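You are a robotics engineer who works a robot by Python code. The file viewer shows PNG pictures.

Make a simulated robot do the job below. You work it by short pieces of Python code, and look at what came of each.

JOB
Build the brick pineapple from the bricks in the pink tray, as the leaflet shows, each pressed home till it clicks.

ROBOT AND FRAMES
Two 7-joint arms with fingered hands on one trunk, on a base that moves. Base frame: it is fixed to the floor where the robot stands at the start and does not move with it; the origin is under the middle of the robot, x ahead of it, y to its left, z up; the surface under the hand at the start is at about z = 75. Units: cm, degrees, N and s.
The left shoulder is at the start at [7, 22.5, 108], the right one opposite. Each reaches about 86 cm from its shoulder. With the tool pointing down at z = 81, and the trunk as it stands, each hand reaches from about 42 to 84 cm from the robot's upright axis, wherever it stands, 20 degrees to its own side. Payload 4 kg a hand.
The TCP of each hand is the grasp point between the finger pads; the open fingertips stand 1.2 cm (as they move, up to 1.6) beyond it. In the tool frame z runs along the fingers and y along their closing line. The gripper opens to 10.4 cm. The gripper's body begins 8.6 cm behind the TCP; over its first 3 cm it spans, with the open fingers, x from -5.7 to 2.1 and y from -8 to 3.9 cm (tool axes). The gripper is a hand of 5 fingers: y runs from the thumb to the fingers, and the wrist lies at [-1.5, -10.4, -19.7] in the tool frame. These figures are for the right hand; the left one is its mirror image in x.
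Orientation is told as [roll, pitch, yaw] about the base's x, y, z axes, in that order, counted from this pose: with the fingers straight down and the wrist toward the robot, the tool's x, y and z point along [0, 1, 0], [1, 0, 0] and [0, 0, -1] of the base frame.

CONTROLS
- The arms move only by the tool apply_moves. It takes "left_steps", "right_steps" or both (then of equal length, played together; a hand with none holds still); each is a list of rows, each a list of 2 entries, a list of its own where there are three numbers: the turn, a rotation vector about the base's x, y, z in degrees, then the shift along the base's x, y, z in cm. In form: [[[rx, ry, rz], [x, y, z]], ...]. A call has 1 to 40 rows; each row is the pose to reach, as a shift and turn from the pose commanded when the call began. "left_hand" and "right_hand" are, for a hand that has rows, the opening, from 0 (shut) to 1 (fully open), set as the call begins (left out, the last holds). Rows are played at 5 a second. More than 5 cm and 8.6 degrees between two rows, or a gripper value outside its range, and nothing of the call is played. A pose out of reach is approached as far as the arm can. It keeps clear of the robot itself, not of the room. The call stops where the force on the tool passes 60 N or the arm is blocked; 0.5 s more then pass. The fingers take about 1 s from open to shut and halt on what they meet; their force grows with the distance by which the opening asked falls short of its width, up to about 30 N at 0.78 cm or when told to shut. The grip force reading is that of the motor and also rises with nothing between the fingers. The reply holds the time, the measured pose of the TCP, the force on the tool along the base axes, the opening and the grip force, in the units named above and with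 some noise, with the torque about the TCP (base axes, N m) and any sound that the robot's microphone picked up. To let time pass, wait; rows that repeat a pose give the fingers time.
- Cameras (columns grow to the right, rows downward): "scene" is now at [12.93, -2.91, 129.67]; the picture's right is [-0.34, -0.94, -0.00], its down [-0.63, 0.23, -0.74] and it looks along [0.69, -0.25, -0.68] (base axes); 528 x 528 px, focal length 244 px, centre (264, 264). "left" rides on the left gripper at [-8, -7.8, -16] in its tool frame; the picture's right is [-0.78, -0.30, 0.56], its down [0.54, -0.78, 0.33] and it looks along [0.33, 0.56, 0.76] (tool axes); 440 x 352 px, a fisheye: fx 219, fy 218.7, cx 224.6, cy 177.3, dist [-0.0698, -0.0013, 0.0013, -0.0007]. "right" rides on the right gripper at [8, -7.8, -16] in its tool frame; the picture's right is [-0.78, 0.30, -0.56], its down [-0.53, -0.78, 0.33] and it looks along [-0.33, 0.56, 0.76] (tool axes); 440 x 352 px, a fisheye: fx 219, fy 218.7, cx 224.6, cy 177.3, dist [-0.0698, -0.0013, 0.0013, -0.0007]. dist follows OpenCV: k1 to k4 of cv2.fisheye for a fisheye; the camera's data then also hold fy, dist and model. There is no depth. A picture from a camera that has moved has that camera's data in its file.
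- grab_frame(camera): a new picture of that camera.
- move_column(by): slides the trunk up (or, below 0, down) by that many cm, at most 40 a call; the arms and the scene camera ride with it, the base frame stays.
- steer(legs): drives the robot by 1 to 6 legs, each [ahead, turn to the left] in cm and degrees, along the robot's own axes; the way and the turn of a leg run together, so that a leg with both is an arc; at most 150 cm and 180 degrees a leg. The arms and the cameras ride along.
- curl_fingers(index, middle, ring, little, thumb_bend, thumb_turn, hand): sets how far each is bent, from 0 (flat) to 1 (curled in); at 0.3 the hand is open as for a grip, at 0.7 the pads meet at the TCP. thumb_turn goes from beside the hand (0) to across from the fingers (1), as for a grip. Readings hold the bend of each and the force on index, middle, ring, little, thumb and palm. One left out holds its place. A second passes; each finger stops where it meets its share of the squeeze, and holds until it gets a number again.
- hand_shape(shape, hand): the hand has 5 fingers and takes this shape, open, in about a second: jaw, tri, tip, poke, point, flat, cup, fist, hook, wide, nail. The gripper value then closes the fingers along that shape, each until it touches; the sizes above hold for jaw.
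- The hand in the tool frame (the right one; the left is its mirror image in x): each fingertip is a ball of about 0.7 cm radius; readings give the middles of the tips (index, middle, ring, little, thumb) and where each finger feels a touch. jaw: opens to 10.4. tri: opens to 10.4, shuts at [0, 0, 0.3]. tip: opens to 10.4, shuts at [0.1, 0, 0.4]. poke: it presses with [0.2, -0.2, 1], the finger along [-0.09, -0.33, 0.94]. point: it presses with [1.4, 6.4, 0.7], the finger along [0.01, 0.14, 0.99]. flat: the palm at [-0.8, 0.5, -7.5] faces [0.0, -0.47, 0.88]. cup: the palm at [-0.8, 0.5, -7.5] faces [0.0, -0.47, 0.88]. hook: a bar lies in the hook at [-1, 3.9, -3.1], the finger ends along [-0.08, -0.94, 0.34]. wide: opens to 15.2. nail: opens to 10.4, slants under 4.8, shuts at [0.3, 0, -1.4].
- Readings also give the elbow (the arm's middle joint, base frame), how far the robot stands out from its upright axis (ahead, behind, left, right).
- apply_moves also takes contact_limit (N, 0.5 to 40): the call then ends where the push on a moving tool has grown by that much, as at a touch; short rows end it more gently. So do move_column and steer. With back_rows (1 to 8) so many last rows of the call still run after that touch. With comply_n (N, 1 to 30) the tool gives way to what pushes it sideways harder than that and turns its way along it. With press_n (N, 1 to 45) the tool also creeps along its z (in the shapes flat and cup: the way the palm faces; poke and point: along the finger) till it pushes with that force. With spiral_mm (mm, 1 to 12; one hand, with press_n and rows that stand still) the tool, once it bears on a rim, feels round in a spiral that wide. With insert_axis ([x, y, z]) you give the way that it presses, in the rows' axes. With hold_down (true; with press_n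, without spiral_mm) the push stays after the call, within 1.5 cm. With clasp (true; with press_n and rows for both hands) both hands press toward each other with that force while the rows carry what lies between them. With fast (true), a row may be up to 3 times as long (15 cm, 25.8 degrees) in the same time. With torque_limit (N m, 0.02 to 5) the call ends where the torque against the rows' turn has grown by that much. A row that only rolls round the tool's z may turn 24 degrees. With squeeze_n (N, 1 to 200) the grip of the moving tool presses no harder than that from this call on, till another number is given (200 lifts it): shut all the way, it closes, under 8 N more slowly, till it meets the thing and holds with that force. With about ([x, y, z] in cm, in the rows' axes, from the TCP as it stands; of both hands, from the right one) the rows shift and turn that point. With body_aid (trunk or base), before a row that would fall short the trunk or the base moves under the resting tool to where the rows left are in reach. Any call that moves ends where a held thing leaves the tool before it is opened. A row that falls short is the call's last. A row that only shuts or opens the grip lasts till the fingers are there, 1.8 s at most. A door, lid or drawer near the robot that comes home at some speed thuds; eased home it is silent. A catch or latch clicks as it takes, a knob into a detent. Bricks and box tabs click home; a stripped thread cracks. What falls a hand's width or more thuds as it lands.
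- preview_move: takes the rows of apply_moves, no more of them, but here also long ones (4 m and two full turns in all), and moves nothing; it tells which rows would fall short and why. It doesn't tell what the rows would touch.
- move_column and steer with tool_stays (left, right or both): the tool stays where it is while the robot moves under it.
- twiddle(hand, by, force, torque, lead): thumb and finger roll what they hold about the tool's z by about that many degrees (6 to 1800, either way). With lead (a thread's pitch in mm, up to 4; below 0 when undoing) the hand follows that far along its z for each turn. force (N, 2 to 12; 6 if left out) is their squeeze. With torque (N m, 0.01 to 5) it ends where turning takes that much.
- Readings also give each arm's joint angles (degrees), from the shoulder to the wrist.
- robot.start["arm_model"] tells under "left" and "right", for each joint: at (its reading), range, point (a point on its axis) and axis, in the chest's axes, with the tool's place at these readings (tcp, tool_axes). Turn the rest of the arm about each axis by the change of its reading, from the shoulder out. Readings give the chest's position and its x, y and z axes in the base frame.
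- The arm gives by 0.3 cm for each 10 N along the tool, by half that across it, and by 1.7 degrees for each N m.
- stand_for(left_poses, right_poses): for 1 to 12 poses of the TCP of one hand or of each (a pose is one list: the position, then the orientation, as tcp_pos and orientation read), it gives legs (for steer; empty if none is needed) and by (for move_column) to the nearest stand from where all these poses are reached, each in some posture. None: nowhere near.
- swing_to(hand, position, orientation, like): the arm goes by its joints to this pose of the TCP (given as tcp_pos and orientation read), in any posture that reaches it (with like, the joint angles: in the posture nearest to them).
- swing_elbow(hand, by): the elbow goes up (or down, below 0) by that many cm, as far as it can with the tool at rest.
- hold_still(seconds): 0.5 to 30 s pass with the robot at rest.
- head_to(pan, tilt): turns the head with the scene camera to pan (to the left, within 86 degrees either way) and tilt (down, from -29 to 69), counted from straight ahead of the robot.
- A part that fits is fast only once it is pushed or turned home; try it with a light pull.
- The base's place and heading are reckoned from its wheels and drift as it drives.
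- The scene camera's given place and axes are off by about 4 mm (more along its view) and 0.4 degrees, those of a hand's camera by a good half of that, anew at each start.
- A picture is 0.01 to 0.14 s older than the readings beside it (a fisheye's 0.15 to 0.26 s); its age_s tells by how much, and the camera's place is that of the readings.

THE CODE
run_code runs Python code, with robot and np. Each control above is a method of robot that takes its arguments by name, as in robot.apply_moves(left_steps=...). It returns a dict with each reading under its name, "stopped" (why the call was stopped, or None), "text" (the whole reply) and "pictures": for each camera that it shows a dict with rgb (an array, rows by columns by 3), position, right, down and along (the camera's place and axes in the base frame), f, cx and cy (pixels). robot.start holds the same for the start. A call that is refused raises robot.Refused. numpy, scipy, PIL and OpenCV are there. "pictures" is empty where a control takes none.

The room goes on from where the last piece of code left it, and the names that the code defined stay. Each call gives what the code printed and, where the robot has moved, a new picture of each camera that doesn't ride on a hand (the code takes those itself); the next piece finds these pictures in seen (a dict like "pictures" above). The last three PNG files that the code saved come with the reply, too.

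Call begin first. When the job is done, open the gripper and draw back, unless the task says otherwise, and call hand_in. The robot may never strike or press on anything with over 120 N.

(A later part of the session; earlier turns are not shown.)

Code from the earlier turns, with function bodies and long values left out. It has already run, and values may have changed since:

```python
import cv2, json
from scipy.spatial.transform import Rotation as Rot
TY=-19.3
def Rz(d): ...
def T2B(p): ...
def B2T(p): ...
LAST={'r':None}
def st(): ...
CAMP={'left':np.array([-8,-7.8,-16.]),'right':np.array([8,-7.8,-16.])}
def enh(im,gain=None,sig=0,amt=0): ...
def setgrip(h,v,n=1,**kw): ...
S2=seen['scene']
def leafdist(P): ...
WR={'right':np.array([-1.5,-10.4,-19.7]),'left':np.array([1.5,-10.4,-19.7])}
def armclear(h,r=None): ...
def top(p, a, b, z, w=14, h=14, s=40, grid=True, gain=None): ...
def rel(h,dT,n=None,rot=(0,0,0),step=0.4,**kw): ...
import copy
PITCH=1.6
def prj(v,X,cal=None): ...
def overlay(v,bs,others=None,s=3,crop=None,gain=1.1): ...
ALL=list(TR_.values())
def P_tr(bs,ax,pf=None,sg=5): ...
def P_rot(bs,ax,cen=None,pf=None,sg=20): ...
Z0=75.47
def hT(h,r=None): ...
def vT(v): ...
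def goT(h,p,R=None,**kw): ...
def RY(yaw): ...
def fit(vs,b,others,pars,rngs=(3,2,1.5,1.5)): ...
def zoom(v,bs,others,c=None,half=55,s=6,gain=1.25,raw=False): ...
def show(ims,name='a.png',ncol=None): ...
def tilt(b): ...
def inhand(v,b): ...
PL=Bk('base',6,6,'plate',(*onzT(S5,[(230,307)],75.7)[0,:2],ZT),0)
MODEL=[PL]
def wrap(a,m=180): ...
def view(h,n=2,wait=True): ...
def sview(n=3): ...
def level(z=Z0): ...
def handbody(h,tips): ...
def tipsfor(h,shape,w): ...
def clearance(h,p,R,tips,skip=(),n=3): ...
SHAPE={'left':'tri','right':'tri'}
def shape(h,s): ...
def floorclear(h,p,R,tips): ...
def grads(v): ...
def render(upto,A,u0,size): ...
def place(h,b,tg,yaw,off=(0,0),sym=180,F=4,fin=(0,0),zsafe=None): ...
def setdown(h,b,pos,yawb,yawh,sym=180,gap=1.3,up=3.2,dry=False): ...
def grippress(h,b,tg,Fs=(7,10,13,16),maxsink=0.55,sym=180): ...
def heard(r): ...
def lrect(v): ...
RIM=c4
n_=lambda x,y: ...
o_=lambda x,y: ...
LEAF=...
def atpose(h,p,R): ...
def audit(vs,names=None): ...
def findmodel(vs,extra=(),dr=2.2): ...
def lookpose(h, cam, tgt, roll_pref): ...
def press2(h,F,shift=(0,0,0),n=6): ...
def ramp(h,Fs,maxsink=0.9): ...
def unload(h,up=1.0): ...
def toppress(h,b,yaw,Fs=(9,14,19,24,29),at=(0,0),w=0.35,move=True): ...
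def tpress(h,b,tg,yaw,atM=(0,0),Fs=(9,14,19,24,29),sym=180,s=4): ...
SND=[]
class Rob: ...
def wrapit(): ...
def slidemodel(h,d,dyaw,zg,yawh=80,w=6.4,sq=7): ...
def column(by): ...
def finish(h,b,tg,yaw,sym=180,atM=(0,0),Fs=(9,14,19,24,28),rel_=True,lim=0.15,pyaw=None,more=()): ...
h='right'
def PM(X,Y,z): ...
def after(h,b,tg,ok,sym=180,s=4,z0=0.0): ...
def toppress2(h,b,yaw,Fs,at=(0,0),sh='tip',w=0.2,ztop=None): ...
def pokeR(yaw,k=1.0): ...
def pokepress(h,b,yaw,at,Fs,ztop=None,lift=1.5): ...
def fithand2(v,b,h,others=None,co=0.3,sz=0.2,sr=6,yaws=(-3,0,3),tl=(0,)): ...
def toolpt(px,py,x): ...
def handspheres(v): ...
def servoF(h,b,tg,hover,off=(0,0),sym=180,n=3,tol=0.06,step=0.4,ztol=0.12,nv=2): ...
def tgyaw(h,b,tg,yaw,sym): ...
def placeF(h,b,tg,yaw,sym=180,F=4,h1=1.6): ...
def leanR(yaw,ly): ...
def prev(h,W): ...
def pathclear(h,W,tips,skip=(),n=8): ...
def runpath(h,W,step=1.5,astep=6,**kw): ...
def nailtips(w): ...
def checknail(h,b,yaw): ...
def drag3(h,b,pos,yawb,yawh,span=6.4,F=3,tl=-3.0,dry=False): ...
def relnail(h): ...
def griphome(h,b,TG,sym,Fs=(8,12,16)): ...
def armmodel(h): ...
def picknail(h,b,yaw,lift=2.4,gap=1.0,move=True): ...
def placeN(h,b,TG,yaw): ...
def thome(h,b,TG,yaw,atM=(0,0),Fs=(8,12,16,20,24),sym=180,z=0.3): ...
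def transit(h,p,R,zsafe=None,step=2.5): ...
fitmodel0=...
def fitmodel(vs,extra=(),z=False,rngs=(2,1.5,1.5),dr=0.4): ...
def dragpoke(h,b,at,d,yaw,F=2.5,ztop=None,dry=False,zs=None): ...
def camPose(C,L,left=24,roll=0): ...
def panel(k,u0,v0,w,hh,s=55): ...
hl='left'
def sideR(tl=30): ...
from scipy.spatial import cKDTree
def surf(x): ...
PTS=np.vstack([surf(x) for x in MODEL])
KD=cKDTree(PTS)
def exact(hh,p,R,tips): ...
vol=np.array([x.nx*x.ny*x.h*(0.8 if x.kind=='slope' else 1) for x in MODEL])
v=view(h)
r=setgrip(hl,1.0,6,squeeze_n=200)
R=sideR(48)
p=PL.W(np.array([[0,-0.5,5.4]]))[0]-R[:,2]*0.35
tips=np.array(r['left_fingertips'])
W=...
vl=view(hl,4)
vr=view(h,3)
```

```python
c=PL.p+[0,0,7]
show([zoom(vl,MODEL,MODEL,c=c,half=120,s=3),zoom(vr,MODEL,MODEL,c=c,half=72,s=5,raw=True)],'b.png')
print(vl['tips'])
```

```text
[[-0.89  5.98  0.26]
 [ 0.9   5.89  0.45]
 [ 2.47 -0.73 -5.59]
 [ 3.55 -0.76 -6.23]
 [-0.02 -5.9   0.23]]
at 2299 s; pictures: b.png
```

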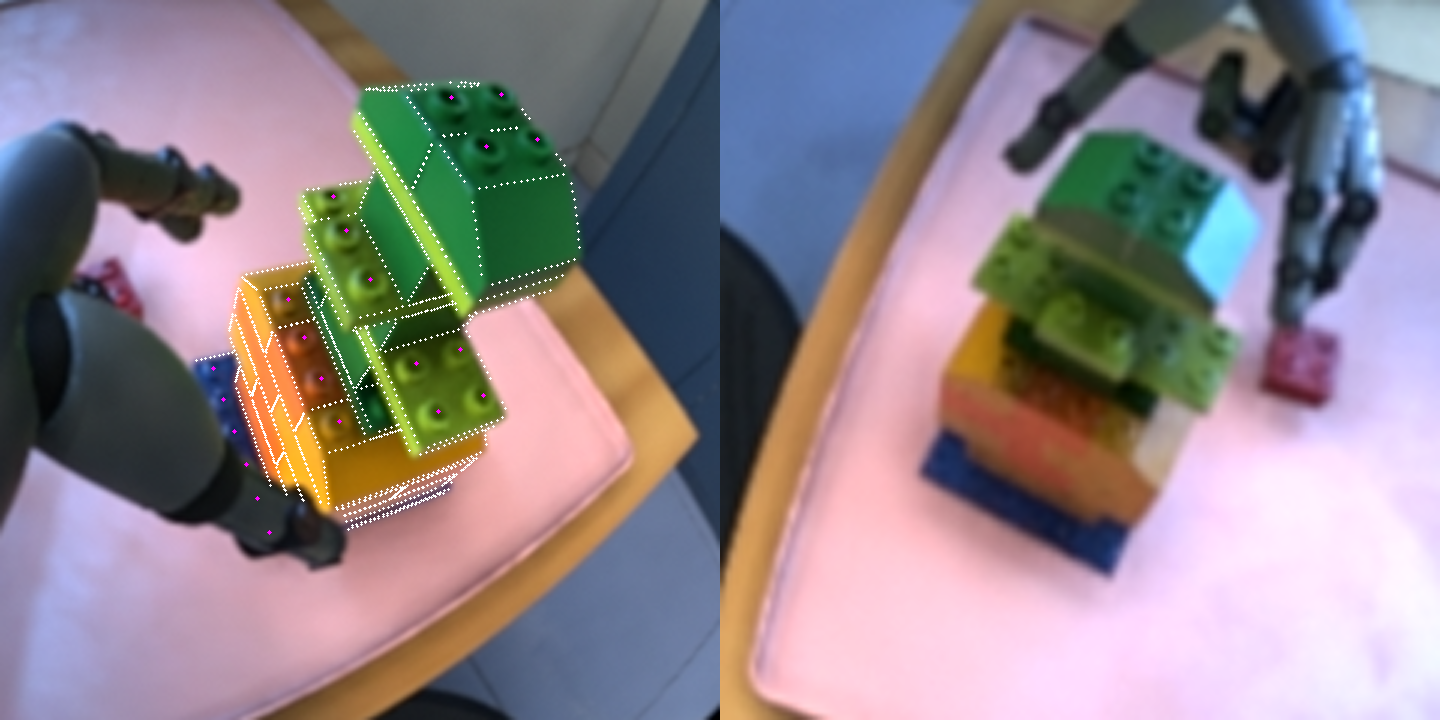

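```python
wrapit()
R=sideR(48); p=PL.W(np.array([[0,-0.7,5.45]]))[0]-R[:,2]*0.35
pv,Rv=vT(vl); rv=Rot.from_matrix(R@Rv.T).as_rotvec(degrees=True); d=p-R[:,2]*3.5-pv
r=rel(hl,d,rot=rv,step=0.5,contact_limit=2); print(r['stopped'])
vl=view(hl,3); print(fitmodel([vl],ALL)); 
R=sideR(48); p=PL.W(np.array([[0,-0.7,5.45]]))[0]-R[:,2]*0.35; pv,Rv=vT(vl); d=p-pv; print(d@R)
lat=d-R[:,2]*(d@R[:,2]); rel(hl,lat,n=2)
r=rel(hl,d-lat,step=0.3,contact_limit=1.5); print(r['stopped'],r['left_finger forces'],r['left_touch'])
vl=view(hl,3); print(fitmodel([vl],ALL)); pv,Rv=vT(vl); print('tips in model',((pv+vl['tips']@Rv.T)-PL.p)@PL.R)
vr=view(h,3); c=PL.p+[0,0,7]
show([zoom(vl,MODEL,MODEL,c=c,half=120,s=3,raw=True),zoom(vr,MODEL,MODEL,c=c,half=60,s=6,raw=True)],'a.png')
```

```text
None
((0.32, 455, 0.39, [-0.0, -0.01]), array([ 0.05, -0.01,  0.  ]), -0.12)
[-0.01 -0.02  3.55]
Traceback (most recent call last):
  File "code215", line 8, in <module>
    r=rel(hl,d-lat,step=0.3,contact_limit=1.5); print(r['stopped'],r['left_finger forces'],r['left_touch'])
                                                                                           ~^^^^^^^^^^^^^^
KeyError: 'left_touch'
at 2305 s; pictures: scene
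```

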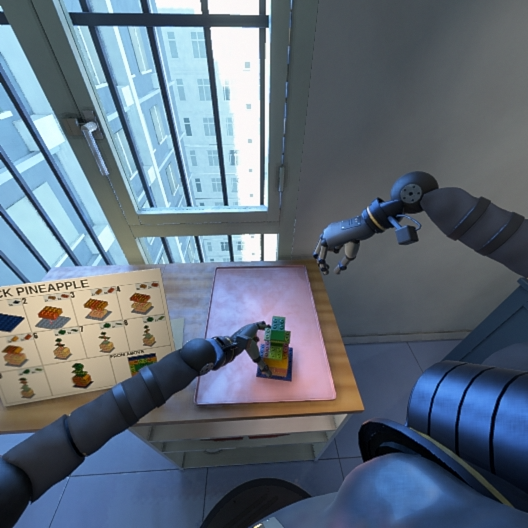

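```python
wrapit()
print(LAST['r']['stopped'],LAST['r']['left_finger forces'])
vl=view(hl,3); print(fitmodel([vl],ALL)); pv,Rv=vT(vl); print('tips in model',((pv+vl['tips']@Rv.T)-PL.p)@PL.R)
vr=view(h,3); c=PL.p+[0,0,7]
show([zoom(vl,MODEL,MODEL,c=c,half=120,s=3,raw=True),zoom(vr,MODEL,MODEL,c=c,half=60,s=6,raw=True)],'a.png')
```

```text
stopped in row 12 (left hand): the force on the tool changed by as much as was asked; the commanded pose now lies on the row's line, as far along as the tool got [0.1, 0.0, 0.0, 0.1, 0.0, 0.0]
((0.39, 453, 0.48, [-0.0, -0.01]), array([0.  , 0.01, 0.  ]), 0.12)
tips in model [[-5.79 -0.29  6.37]
 [-5.88 -1.58  5.04]
 [ 0.74 -6.78  8.49]
 [ 0.77 -8.01  8.25]
 [ 5.87 -1.2   5.8 ]]
at 2311 s; pictures: scene, a.png
```

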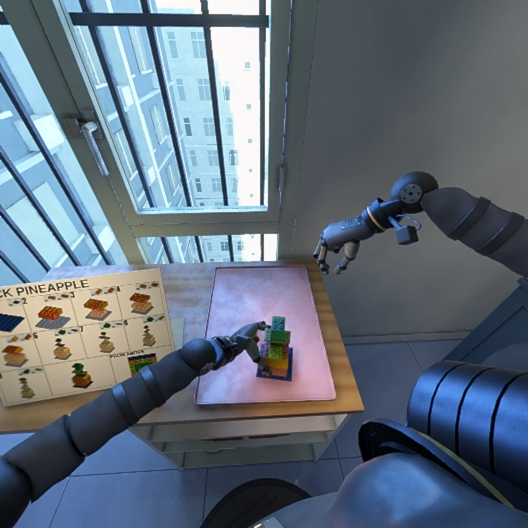

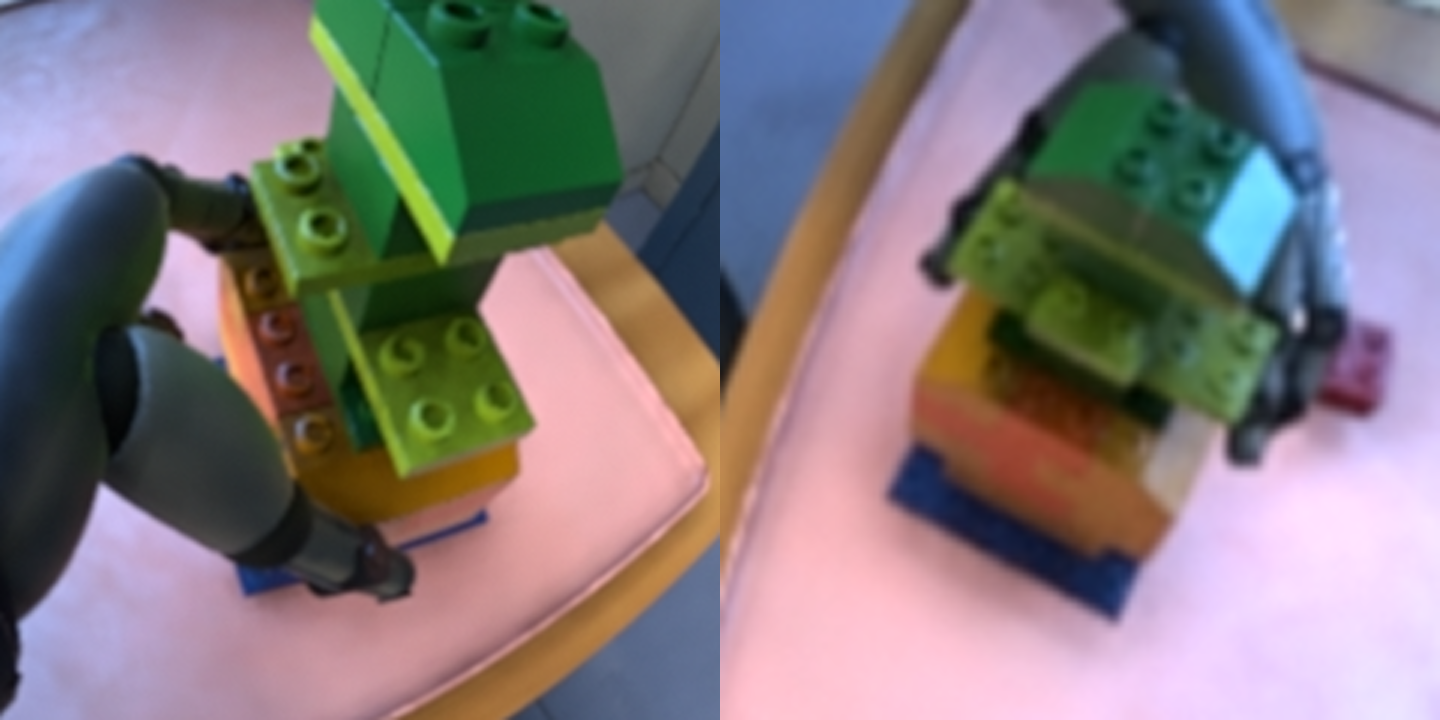

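```python
wrapit(); n0=len(SND)
R=sideR(48); p=PL.W(np.array([[0,-0.7,5.4]]))[0]-R[:,2]*0.35; pv,Rv=vT(vl); d=p-pv; print(d)
r=rel(hl,d,n=3,contact_limit=3); print(r['stopped'],r['left_finger forces'])
F0=robot.hold_still(seconds=1.5)['left_mean force']; print('F free',F0)
r=setgrip(hl,0.7,8,squeeze_n=20); print(r['left_width'],r['left_finger forces'],r.get('left_touch'),r['left_contact_force'])
vl=view(hl,3); print(fitmodel([vl],ALL)); pv,Rv=vT(vl); print('tips in model',((pv+vl['tips']@Rv.T)-PL.p)@PL.R)
GM=inhand(vl,PL); print(GM[0])
r=rel(hl,[0,0,1.0],step=0.2); print(r['stopped'],r['left_finger forces'])
def syncM(v):
    pv,Rv=vT(v) if isinstance(v,dict) else v; PL.p=pv+Rv@GM[0]; PL.R=Rv@GM[1]
    for x in MODEL[1:]: x.p=PL.W(np.array([[x.tg[0]*PITCH,x.tg[1]*PITCH,x.tg[2]]]))[0]; x.R=PL.R@Rz(x.tg[3])
def fitM(v):
    global GM
    syncM(v); g0=GM; cen=lambda:PL.W(np.array([[0,0,8.]]))[0]
    s=fit([v],MODEL,MODEL,[P_tr(MODEL,np.eye(3)[i]) for i in range(3)]+[P_rot(MODEL,np.eye(3)[i],cen) for i in range(3)],(4,3,2,1.5))
    GM=inhand(v,PL); print('model in hand',s,GM[0],'turned',Rot.from_matrix(GM[1]@GM0[1].T).as_rotvec(degrees=True).round(1),'pos',PL.p,'tilt',tilt(PL),'yaw',round(PL.yaw,1))
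GM0=GM
for i in range(3):
    r=robot.hold_still(seconds=3); print(r['left_mean force'],r['left_finger forces']); vl=view(hl,2); fitM(vl)
vr=view(h,3); c=PL.p+[0,0,7]; print(SND[n0:])
show([zoom(vl,MODEL,MODEL,c=c,half=120,s=3),zoom(vr,MODEL,MODEL,c=c,half=60,s=6,raw=True)],'a.png')
```

```text
[-0.03 -0.28 -0.29]
None [0.8, 0.1, 0.0, 0.0, 0.5, 0.0]
F free [0.45, 0.14, 1.0]
9.19 [15.1, 9.1, 0.0, 0.0, 24.1, 0.1] [[-0.94, 4.78, -0.7], [0.8, 4.8, 0.36], None, None, [0.0, -4.7, -1.69]] [-0.1, 0.2, 3.8]
((0.57, 427, 0.65, [0.0, -0.01]), array([-0.12, -0.19,  0.  ]), -0.88)
tips in model [[-5.26 -0.11  6.18]
 [-5.25 -1.48  5.03]
 [ 0.5  -7.15  9.01]
 [ 0.77 -8.44  8.75]
 [ 5.59 -0.71  5.69]]
[ 3.11 -0.01  5.07]
None [14.6, 7.9, 0.0, 0.0, 22.5, 0.0]
[0.15, 0.06, -2.0] [14.5, 8.2, 0.0, 0.0, 22.5, 0.0]
model in hand (np.float64(0.33), 601) [ 3.32 -0.23  4.93] turned [0.4 1.  0.7] pos [ 70.93 -20.89  76.23] tilt [ 1.03 -0.41] yaw 169.3
[0.04, 0.09, -1.9] [15.9, 8.0, 0.1, 0.0, 23.2, 0.0]
model in hand (np.float64(0.37), 659) [ 3.26 -0.27  4.94] turned [0.3 0.4 0.4] pos [ 70.88 -20.93  76.26] tilt [ 0.47 -0.18] yaw 169.7
[0.02, -0.13, -2.04] [15.5, 8.3, 0.0, 0.1, 23.3, 0.0]
model in hand (np.float64(0.41), 657) [ 3.25 -0.26  4.93] turned [0.3 0.5 0.4] pos [ 70.89 -20.93  76.27] tilt [ 0.57 -0.22] yaw 169.7
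[]
at 2346 s; pictures: scene, a.png
```

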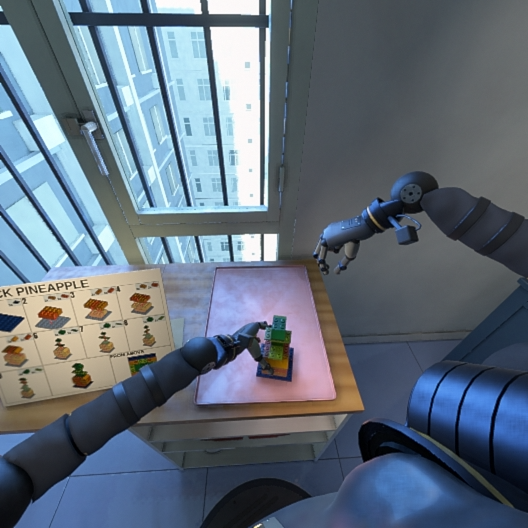

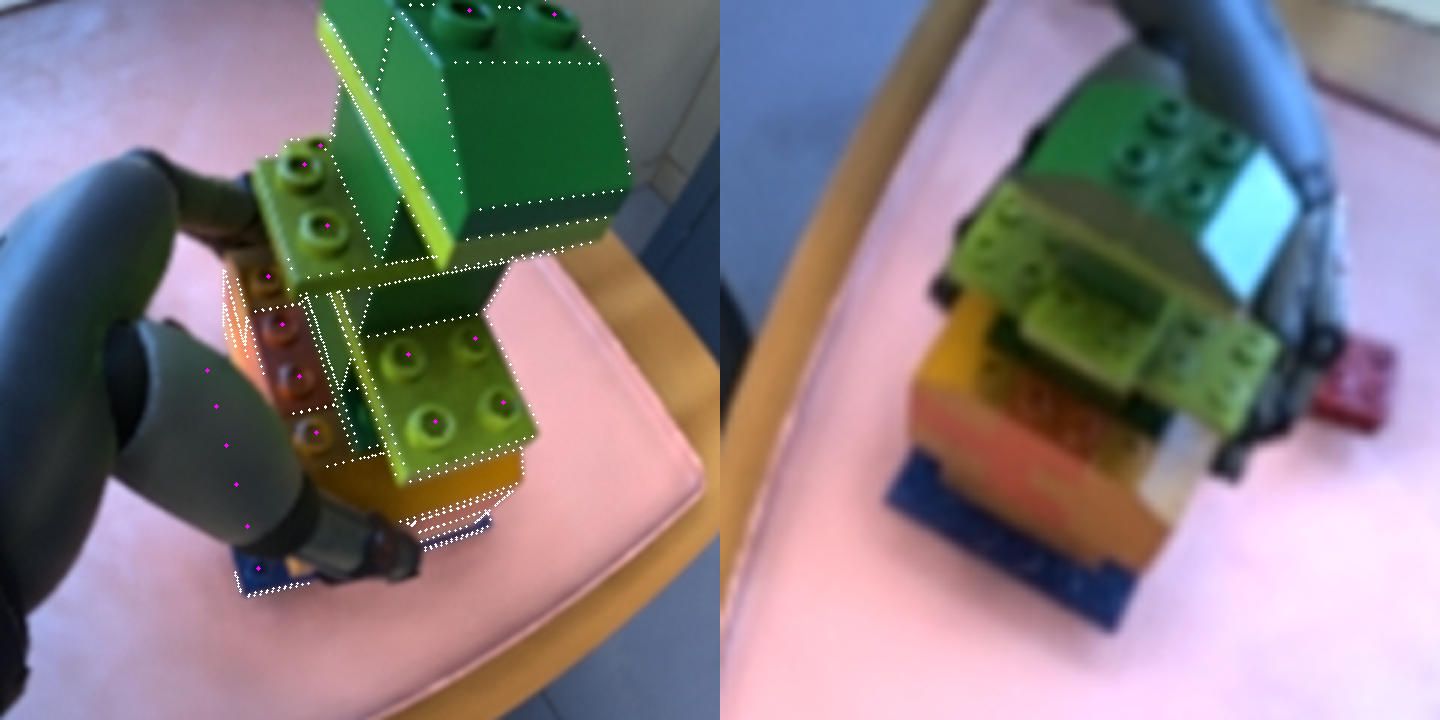

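```python
wrapit(); n0=len(SND)
rel(hl,[0,0,0.8],step=0.4)
rows=[]
for d in ([1.5,0,0],[-1.5,0,0],[1.5,0,0],[0,0,0],[0,-1.5,0],[0,1.5,0],[0,-1.5,0],[0,0,0],[0,0,1.8],[0,0,0],[0,0,1.8],[0,0,0]):
    rows+=[[[0,0,0],list(map(float,T2B(d)))]]*2
r=robot.apply_moves(left_steps=rows); LAST['r']=r; print(r['stopped'],r['left_finger forces'],r.get('left_touch'))
vl=view(hl,3); fitM(vl)
r=robot.hold_still(seconds=15); vl=view(hl,3); fitM(vl); print(r['left_mean force'],r['left_finger forces'],SND[n0:])
print(hT('right')[0],st()['right_joint angles'],LAST['r']['stands out'])
```

```text
None [15.0, 8.0, 0.0, 0.1, 23.1, 0.1] [[-0.9, 4.61, -0.65], [0.97, 4.58, 0.52], None, None, [-0.01, -4.91, -1.38]]
model in hand (np.float64(0.39), 651) [ 3.26 -0.25  4.96] turned [0.2 0.4 0.5] pos [ 70.94 -21.    76.91] tilt [ 0.42 -0.23] yaw 169.5
model in hand (np.float64(0.44), 653) [ 3.26 -0.25  4.94] turned [0.2 0.6 0.7] pos [ 70.95 -20.99  76.91] tilt [ 0.54 -0.33] yaw 169.4
[0.04, -0.01, -1.96] [15.3, 8.1, 0.0, 0.0, 23.6, 0.0] []
[ 80.15 -33.96 102.86] [128.5, 99.9, -120.1, 115.5, 106.6, -67.4, -31.6] [47.4, 27.0, 30.8, 61.7]
at 2376 s; pictures: scene
```

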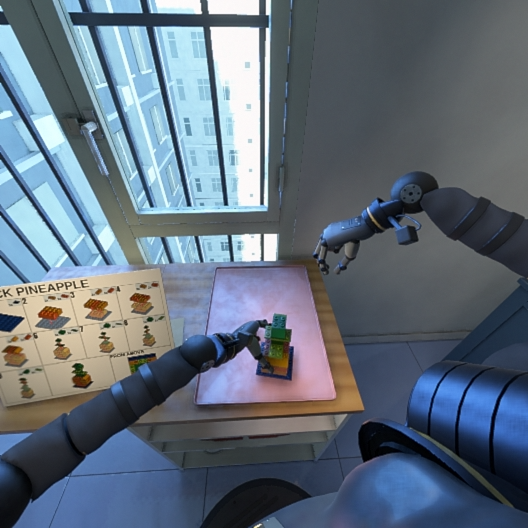

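```python
wrapit()
r=st(); x,y,hd=r['robot x, y, heading']; RP=B2T([x,y,0]); HD=hd-TY; print(RP,HD)
def BR_(ah,lf,z): 
    r=LAST['r']; x,y,hd=r['robot x, y, heading']; return B2T([x,y,0])+Rz(hd-TY)@np.array([ah,lf,0])+[0,0,z]
W=[(BR_(42,-36,112),RY(HD+25)),(BR_(38,-36,120),RY(HD+10))]
print(prev(h,W)); 
for p,R in W: goT(h,p,R,quiet=True,step=2,astep=5); armclear(h)
p0,R0=hT(hl); Rc=Rz(HD+180-PL.yaw)@R0
WL=[(p0+[0,0,8],R0),(BR_(44,0,100),Rz(20)@R0),(BR_(46,6,110),Rc)]
print(p0,[w[0] for w in WL],prev(hl,WL))
```

```text
[ 25.52 -18.32   0.  ] 28.1
every row is in reach
right elbow [ 58.41 -63.82 120.12] wrist [ 74.42 -39.64 131.7 ] forearm-leaf 56.5 cam-leaf 49.5 hand-leaf 39.4 q [131.4, 93.4, -107.3, 123.1, 97.1, -74.2, 7.4]
right elbow [ 59.16 -63.38 121.8 ] wrist [ 68.9  -39.74 139.67] forearm-leaf 62.2 cam-leaf 54.4 hand-leaf 44.2 q [137.7, 90.7, -95.1, 125.8, 98.4, -91.5, 27.6]
[ 71.33 -20.18  82.73] [array([ 71.33, -20.18,  90.73]), array([ 64.33,   2.41, 100.  ]), array([ 63.27,   8.64, 110.  ])] every row is in reach
at 2382 s; pictures: scene
```

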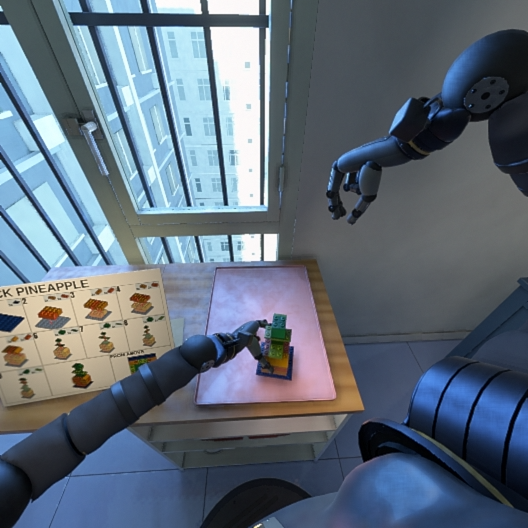

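```python
wrapit(); n0=len(SND)
WL=[(p0+[-2,0,12],R0),(BR_(44,-8,104),Rz(18)@R0),(BR_(46,6,110),Rc)]
print(prev(hl,WL))
for w_ in WL:
    runpath(hl,[w_],step=1.0,astep=2.5); armclear(hl); vl=view(hl,2); fitM(vl)
    print('model-leaflet',leafdist(np.vstack([x.W(x.P) for x in MODEL])).min().round(1))
r=robot.move_column(by=6); r=st(); print(r['chest position'],hT(hl)[0],hT(h)[0],r['left_finger forces'],r['stands out'],SND[n0:])
vl=view(hl,2); fitM(vl)
```

```text
every row is in reach
left elbow [ 44.23  20.92 103.42] wrist [ 61.21  -4.48 108.49] forearm-leaf 25.2 cam-leaf 31.7 hand-leaf 24.3 q [57.2, 9.2, -78.4, 103.7, 49.5, -49.4, 67.6]
model in hand (np.float64(0.49), 641) [ 3.3  -0.24  4.95] turned [0.3 0.8 0.8] pos [ 68.93 -20.93  88.93] tilt [ 0.68 -0.47] yaw 169.2
model-leaflet 22.9
left elbow [ 37.15  30.92 107.77] wrist [ 55.62   7.75 117.92] forearm-leaf 31.5 cam-leaf 31.9 hand-leaf 18.4 q [62.4, 30.6, -65.5, 122.2, 52.9, -60.7, 80.7]
model in hand (np.float64(0.45), 591) [ 3.3  -0.24  4.92] turned [0.1 0.9 0.8] pos [68.03 -5.47 98.25] tilt [ 1.04 -0.35] yaw -172.5
model-leaflet 10.6
left elbow [ 26.77  36.53 112.18] wrist [ 47.25  16.13 123.73] forearm-leaf 40.5 cam-leaf 38.1 hand-leaf 20.9 q [63.6, 52.3, -53.0, 134.9, 57.7, -68.1, 93.2]
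model in hand (np.float64(0.37), 680) [ 3.41 -0.23  4.91] turned [0.2 1.5 0.8] pos [ 63.48   8.05 104.12] tilt [1.21 0.37] yaw -152.0
model-leaflet 12.7
[18.15, -25.75, 126.51] [ 63.41   8.8  115.9 ] [ 76.03 -32.06 125.97] [14.8, 7.9, 0.0, 0.0, 23.5, 0.0] [53.1, 27.0, 55.2, 62.2] []
model in hand (np.float64(0.47), 684) [ 3.4  -0.25  4.91] turned [0.1 1.3 0.6] pos [ 63.5    8.02 110.05] tilt [0.9  0.34] yaw -151.7
at 2406 s; pictures: scene
```

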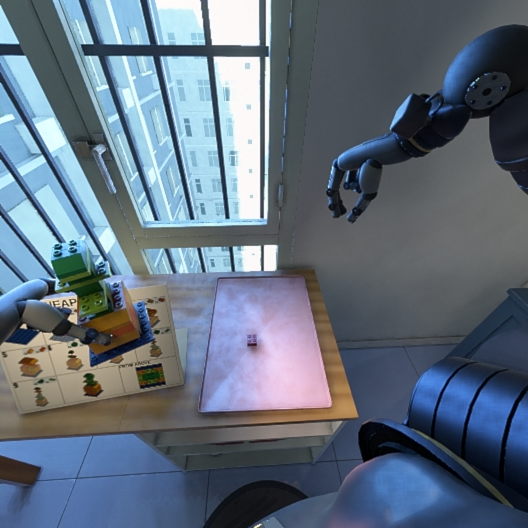

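```python
wrapit(); n0=len(SND)
def chk():
    r=st(); x,y,hd=r['robot x, y, heading']; print('robot',B2T([x,y,0])[:2],round(hd-TY,1),r['left_finger forces'],r['left_width'],SND[n0:])
    vl=view(hl,2); fitM(vl); assert np.linalg.norm(GM[0]-GM0[0])<0.8; return r
r=robot.steer(legs=[[-6,0]]); print(r['stopped']); r=chk()
x,y,hd=r['robot x, y, heading']; t=T2B([20,42,0]); d=t[:2]-[x,y]; dist=np.linalg.norm(d); ang=np.degrees(np.arctan2(d[1],d[0]))
r=robot.steer(legs=[[0,float(wrap(ang-hd,360))]]); print(r['stopped']); r=chk()
```

```text
None
robot [ 20.54 -21.15] 28.3 [14.7, 8.3, 0.1, 0.1, 23.9, 0.1] 8.99 []
model in hand (np.float64(0.38), 667) [ 3.39 -0.23  4.9 ] turned [0.2 1.4 1. ] pos [ 58.34   5.21 110.06] tilt [1.08 0.24] yaw -152.1
None
robot [ 20.39 -20.59] 90.8 [13.8, 8.1, 0.0, 0.1, 22.6, 0.0] 9.0 []
model in hand (np.float64(0.42), 615) [ 3.4  -0.22  4.91] turned [0.1 1.4 0.9] pos [ 14.75  24.6  110.09] tilt [0.34 1.03] yaw -89.5
at 2420 s; pictures: scene
```

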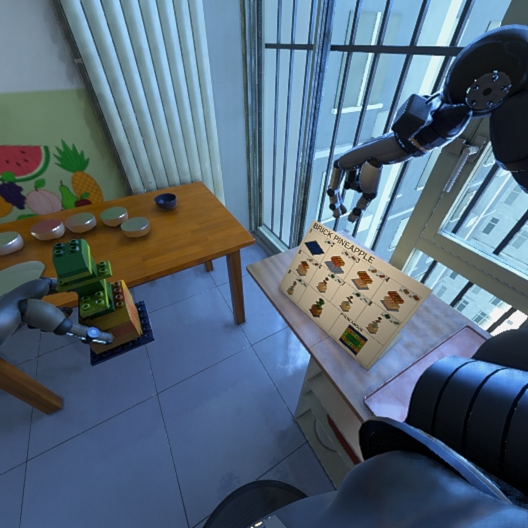

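```python
wrapit()
r=st(); x,y,hd=r['robot x, y, heading']; pT_=B2T([x,y,0])
r=robot.steer(legs=[[float(42-pT_[1]),0]]); print(r['stopped']); r=chk()
x,y,hd=r['robot x, y, heading']
r=robot.steer(legs=[[0,float(wrap(TY-hd,360))]]); print(r['stopped']); r=chk()
robot.head_to(pan=0,tilt=42); st()
```

```text
None
robot [20.32 42.39] 90.1 [13.3, 8.4, 0.0, 0.1, 22.9, 0.0] 8.98 []
model in hand (np.float64(0.38), 632) [ 3.42 -0.23  4.91] turned [0.2 1.3 0.8] pos [ 14.95  88.1  110.01] tilt [0.24 0.95] yaw -90.2
None
robot [20.14 42.67] -0.4 [13.1, 8.3, 0.0, 0.0, 22.5, 0.0] 8.98 []
model in hand (np.float64(0.46), 666) [ 3.39 -0.24  4.91] turned [0.2 1.2 0.8] pos [ 65.75  47.21 109.97] tilt [ 0.94 -0.08] yaw 179.3
at 2471 s; pictures: scene
```

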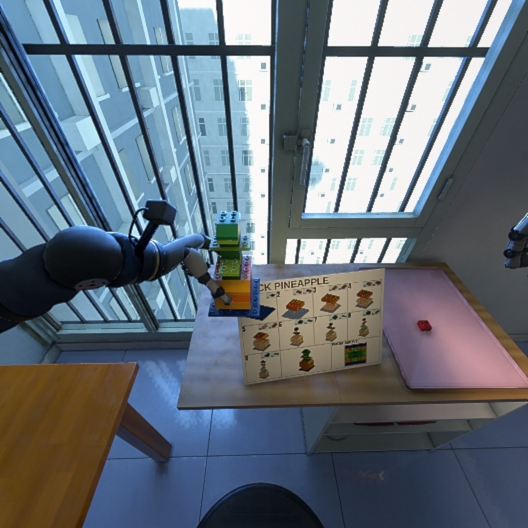

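```python
wrapit()
r=robot.steer(legs=[[11,0]]); print(r['stopped']); r=chk()
sN=sview()
ims=[]
for p in (S2,sN):
    ims.append(top(p,84,40,75.1,w=70,h=66,s=11,gain=1.2))
show(ims,'a.png')
pd=np.array([95.7,49.4,75.12]); Rd=Rz(180)@GM[1].T; pT=pd-Rd@GM[0]; print(pT,Rd)
p0,R0=hT(hl)
WL=[(np.array([88,53,p0[2]]),Rd),(pT+[0,3,26],Rd),(pT+[0,1,10],Rd),(pT,Rd)]
print(prev(hl,WL))
```

```text
None
robot [31.39 41.95] -0.5 [13.2, 8.3, 0.0, 0.0, 22.3, 0.0] 8.99 []
model in hand (np.float64(0.49), 661) [ 3.34 -0.24  4.93] turned [0.2 0.8 0.7] pos [ 76.84  46.99 109.94] tilt [ 0.52 -0.15] yaw 179.5
[95.94 50.27 81.01] [[-0.02  1.    0.02]
 [ 0.74  0.02 -0.67]
 [-0.67 -0.   -0.74]]
every row is in reach
at 2483 s; pictures: scene, a.png
```

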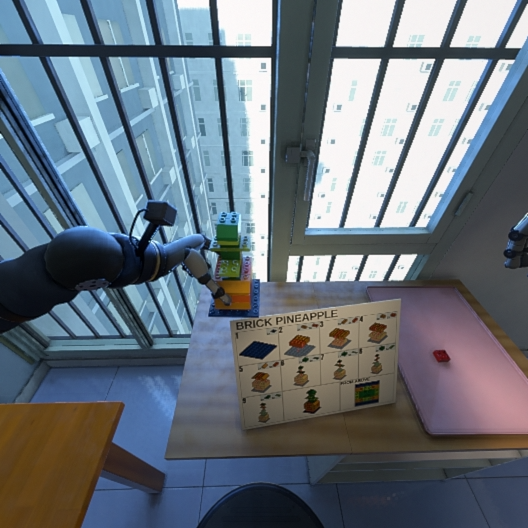

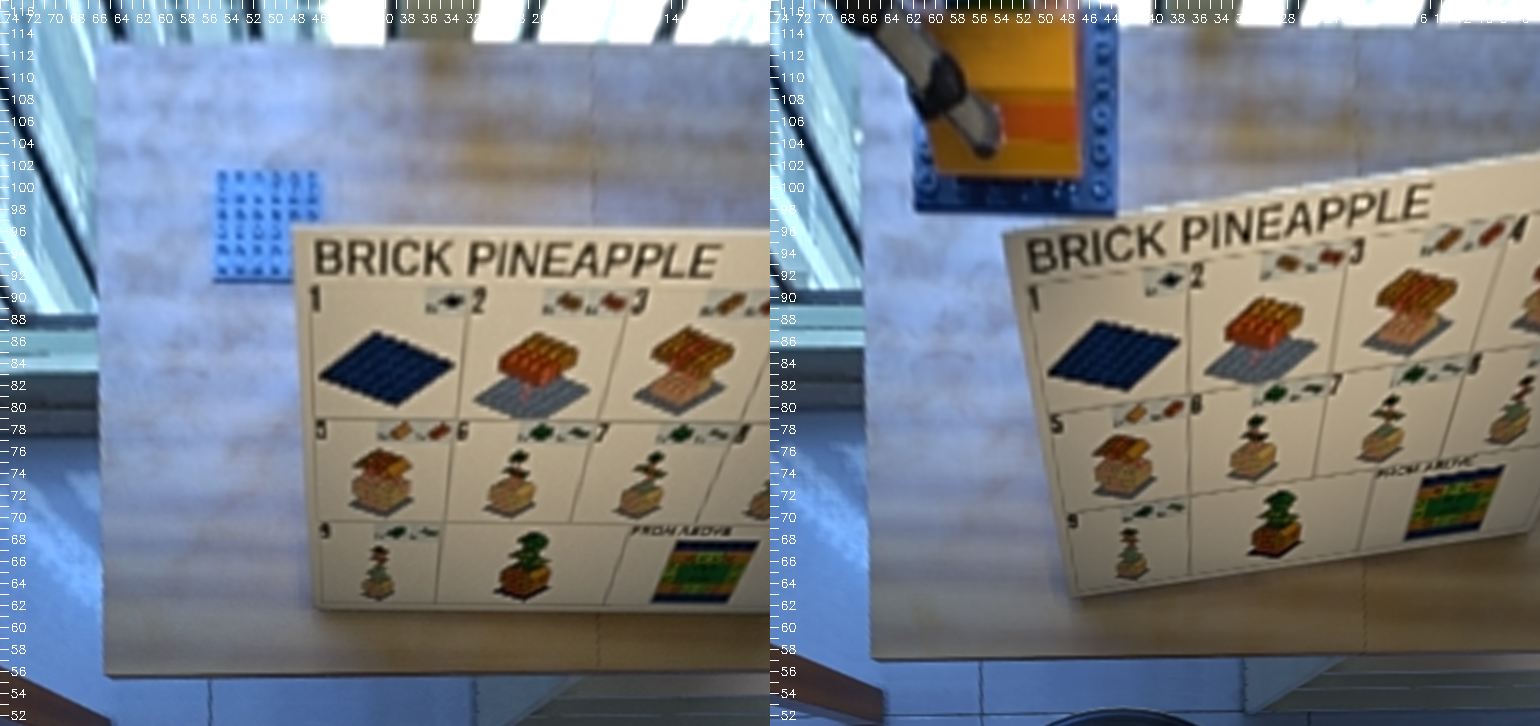

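```python
wrapit()
LEAF_old=copy.deepcopy(LEAF); print(LEAF)
DRIFT=np.array([1.4,0.35,0])
for k in LEAF: LEAF[k]=LEAF[k]+DRIFT[:len(LEAF[k])]
pd=np.array([97.1,49.8,75.12]); Rd=Rz(180)@GM[1].T; pT=pd-Rd@GM[0]
p0,R0=hT(hl)
WL=[(np.array([90,53,p0[2]]),Rd),(pT+[0,3,26],Rd),(pT+[0,1.5,12],Rd),(pT+[0,0,4],Rd)]
print(prev(hl,WL+[(pT,Rd)]))
for w_ in WL:
    runpath(hl,[w_],step=1.0,astep=2.5); armclear(hl); vl=view(hl,2); fitM(vl)
    print('model-leaflet',leafdist(np.vstack([x.W(x.P) for x in MODEL])).min().round(1))
Rd=Rz(180)@GM[1].T; pT=pd-Rd@GM[0]
goT(hl,pT+[0,0,1.0],Rd,quiet=True,step=0.5,contact_limit=3); vl=view(hl,2); fitM(vl); print(LAST['r']['left_mean force'])
show([overlay(vl,MODEL,s=2)],'a.png')
```

```text
{'BL': array([61.6, 47. , 75.3]), 'BR': array([68.2 ,  5.15, 75.3 ]), 'TL': array([ 76.4,  49.3, 101.6]), 'oBL': array([61.92, 46.56, 75.2 ]), 'oBR': array([62.34,  4.21, 75.2 ]), 'oFT': array([81.61,  4.38, 75.2 ]), 'FT': array([87.37,  8.05, 75.2 ])}
every row is in reach
left elbow [ 59.65  88.55 118.13] wrist [ 79.32  67.06 129.32] forearm-leaf 32.8 cam-leaf 32.7 hand-leaf 19.0 q [65.5, 49.2, -52.2, 107.6, 69.5, -59.2, 68.5]
model in hand (np.float64(0.51), 620) [ 3.4  -0.24  4.97] turned [0.4 1.1 0.8] pos [ 89.78  52.09 109.8 ] tilt [ 0.36 -0.06] yaw 179.6
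model-leaflet 10.6
left elbow [ 61.61  85.33 114.88] wrist [ 86.53  67.85 120.56] forearm-leaf 27.7 cam-leaf 26.9 hand-leaf 20.3 q [60.7, 41.9, -55.9, 88.6, 69.8, -48.4, 54.3]
model in hand (np.float64(0.61), 613) [ 3.44 -0.24  4.95] turned [0.4 1.3 0.8] pos [ 97.17  53.02 101.07] tilt [0.59 0.01] yaw -180.0
model-leaflet 14.2
left elbow [ 60.57  82.57 109.26] wrist [ 86.67  66.23 106.6 ] forearm-leaf 19.5 cam-leaf 16.3 hand-leaf 17.2 q [49.7, 36.1, -59.9, 78.4, 66.1, -33.5, 47.3]
model in hand (np.float64(0.43), 627) [ 3.42 -0.25  4.94] turned [0.5 1.4 0.9] pos [97.27 51.37 87.11] tilt [ 0.63 -0.05] yaw 179.9
model-leaflet 14.8
left elbow [ 60.01  79.24 106.38] wrist [86.69 64.91 98.5 ] forearm-leaf 17.9 cam-leaf 13.1 hand-leaf 17.6 q [45.7, 29.8, -62.7, 66.6, 72.2, -24.4, 35.7]
model in hand (np.float64(0.5), 632) [ 3.44 -0.26  4.93] turned [0.5 1.5 0.9] pos [97.1  49.84 79.09] tilt [0.26 0.08] yaw 179.4
model-leaflet 16.6
model in hand (np.float64(0.49), 629) [ 3.43 -0.27  4.93] turned [0.6 1.5 0.9] pos [97.01 49.77 76.1 ] tilt [0.24 0.17] yaw 179.8
[-0.27, -0.28, -1.76]
at 2511 s; pictures: scene, a.png
```

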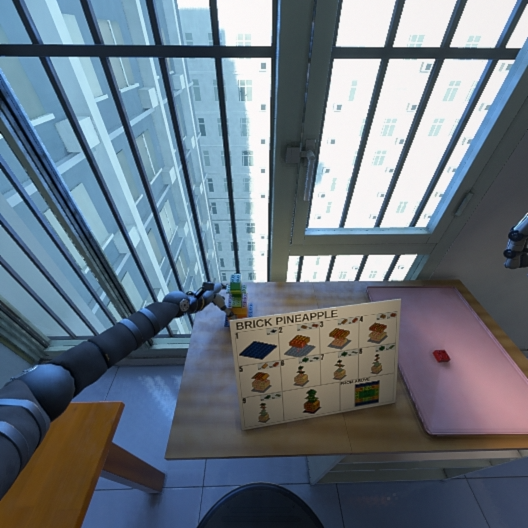

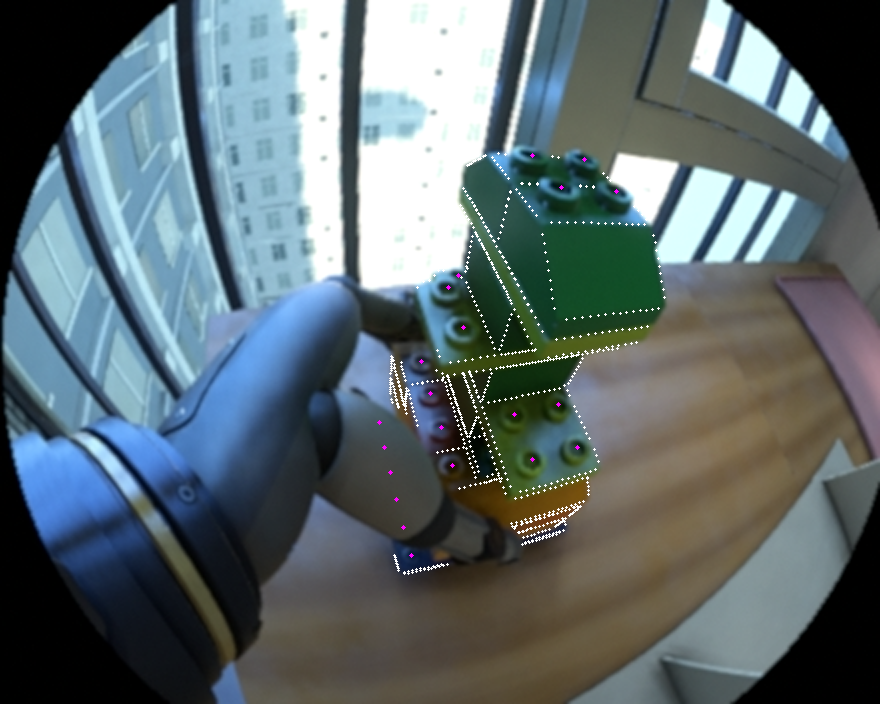

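```python
wrapit()
rel(hl,[0,0,-0.6],step=0.15)
for i in range(10):
    F=robot.hold_still(seconds=0.8)['left_mean force']; st(); print(round(hT(hl)[0][2],2),F)
    if F[2]>-0.4: break
    rel(hl,[0,0,-0.12],n=2)
assert F[2]>-0.4
vl=view(hl,2); fitM(vl)
r=setgrip(hl,1.0,8); print(r['left_finger forces'],r['left_width'],r['left_contact_force'])
Rn=hT(hl)[1]
r=rel(hl,-Rn[:,2]*7,step=0.35); print(r['stopped'])
r=rel(hl,-Rn[:,2]*4+np.array([-1,2,0]),step=1.0)
level(75.12); vl=view(hl,4); print(fitmodel0([vl],[],z=True,dr=0.8),PL.p,PL.yaw,SND[n0:])
c=PL.p+[0,0,9]
show([zoom(vl,MODEL,MODEL,c=c,half=100,s=4),zoom(vl,MODEL,MODEL,c=c,half=100,s=4,raw=True,gain=1.4)],'a.png')
```

```text
81.36 [0.17, -0.13, -1.91]
81.36 [0.0, -0.1, -1.96]
81.19 [-0.02, -0.14, -1.6]
81.01 [0.12, 0.21, -1.87]
80.98 [0.36, -0.68, -0.45]
80.95 [-0.08, -0.09, 2.43]
model in hand (np.float64(0.47), 620) [ 3.32 -0.25  4.96] turned [0.4 1.  0.9] pos [97.09 49.81 75.13] tilt [-0.2  -0.05] yaw 180.0
[0.1, 0.0, 0.0, 0.0, 0.0, 0.0] 9.25 [0.8, -0.4, -0.7]
None
((0.41, 1108), array([ 0.2 , -0.01, -0.01]), 0.09) [97.29 49.8  75.11] -179.92342102382642 []
at 2541 s; pictures: scene, a.png
```

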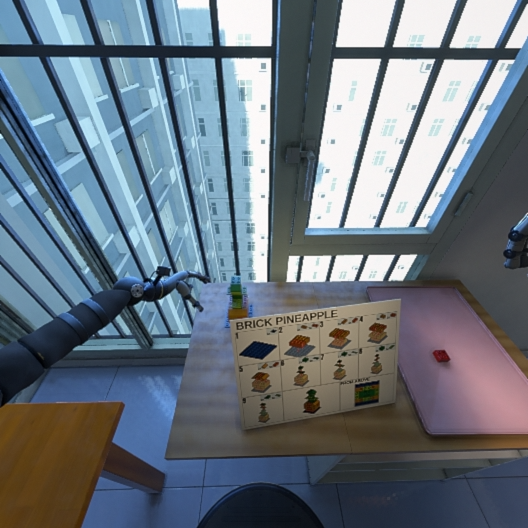

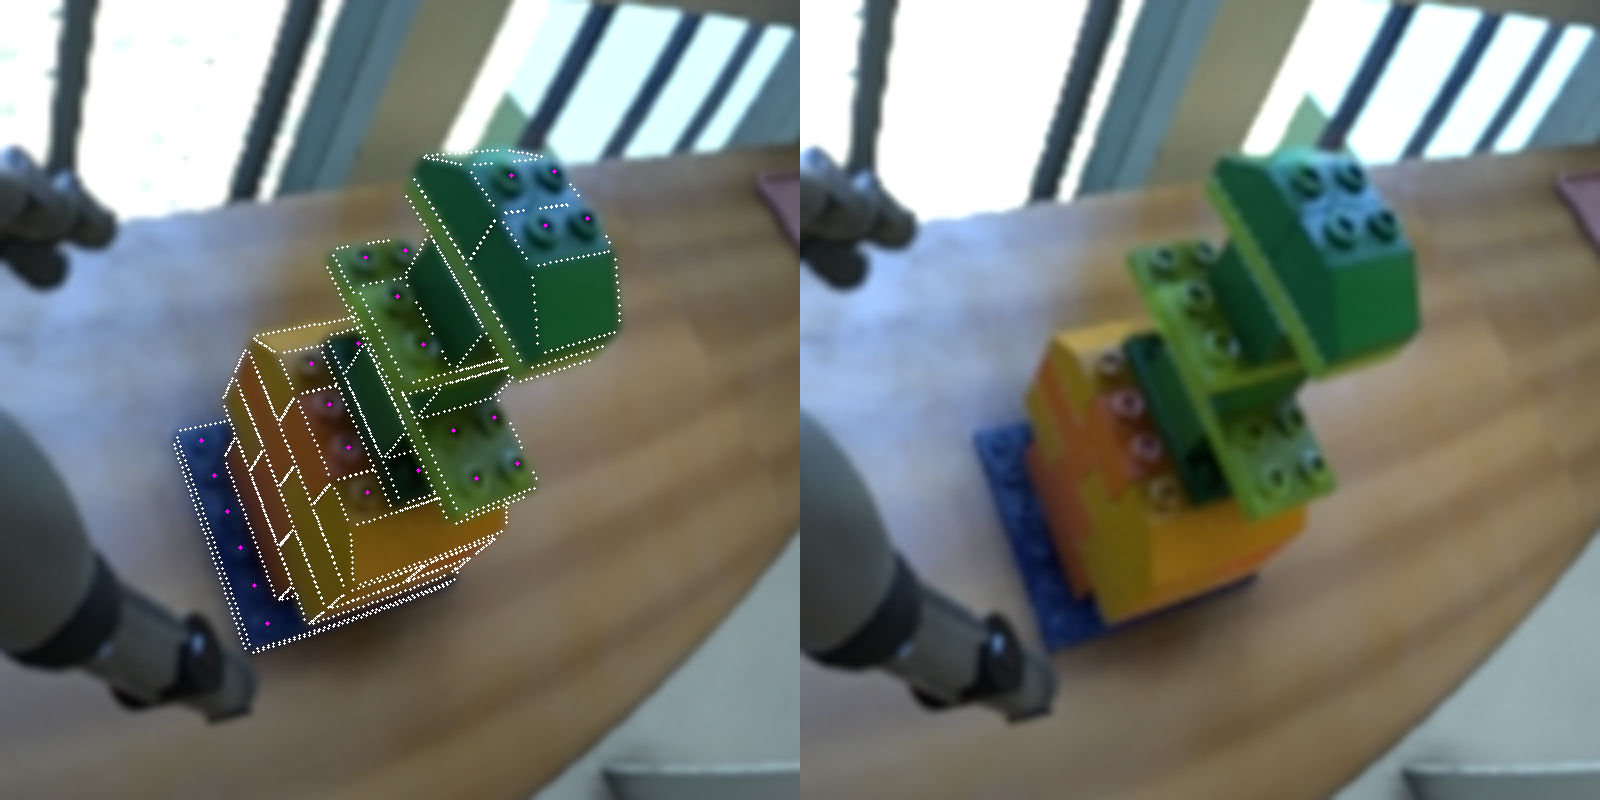

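```python
wrapit()
p0,R0=hT(hl)
WL=[(np.array([90,66,106.]),R0),(np.array([74,68,116.]),RY(-45)),(np.array([68,70,120.]),RY(-10))]
print(prev(hl,WL),pathclear(hl,WL,tipsfor(hl,'tri',10)))
for w_ in WL: goT(hl,*w_,quiet=True,step=2,astep=6); armclear(hl)
robot.head_to(pan=-25,tilt=45); sN=sview(4)
im=cv2.resize(enh(sN['rgb'][220:460,110:400],1.25),None,fx=5,fy=5,interpolation=cv2.INTER_CUBIC)
def mark(im,v,P,x0,y0,s,col=(255,0,255)):
    for u in prj(v,np.atleast_2d(P)): cv2.circle(im,(int((u[0]-x0+.5)*s),int((u[1]-y0+.5)*s)),4,col,1)
TRc=LEAF['BR']+LEAF['TL']-LEAF['BL']
mark(im,sN,[LEAF['BL'],LEAF['BR'],LEAF['TL'],TRc],110,220,5); mark(im,sN,[LEAF['oBL'],LEAF['oBR']],110,220,5,(0,255,0)); mark(im,sN,RIM+DRIFT,110,220,5,(0,255,255))
show([im],'a.png')
```

```text
every row is in reach [(7.12, 'L4a'), (17.48, 'leaflet'), (19.69, 'leaflet')]
left elbow [ 51.02  93.63 117.5 ] wrist [ 79.14  80.12 119.48] forearm-leaf 35.4 cam-leaf 30.5 hand-leaf 20.8 q [50.8, 65.1, -51.6, 100.3, 88.1, -41.7, 41.0]
left elbow [ 47.18  96.55 124.28] wrist [ 67.86  76.35 135.82] forearm-leaf 44.5 cam-leaf 38.5 hand-leaf 23.7 q [67.8, 77.2, -45.7, 125.2, 97.5, -74.6, 3.3]
left elbow [ 43.48  97.28 126.6 ] wrist [ 57.9   73.3  139.73] forearm-leaf 49.1 cam-leaf 41.7 hand-leaf 29.2 q [75.4, 84.9, -39.2, 141.2, 90.0, -87.9, 47.0]
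at 2553 s; pictures: scene, a.png
```

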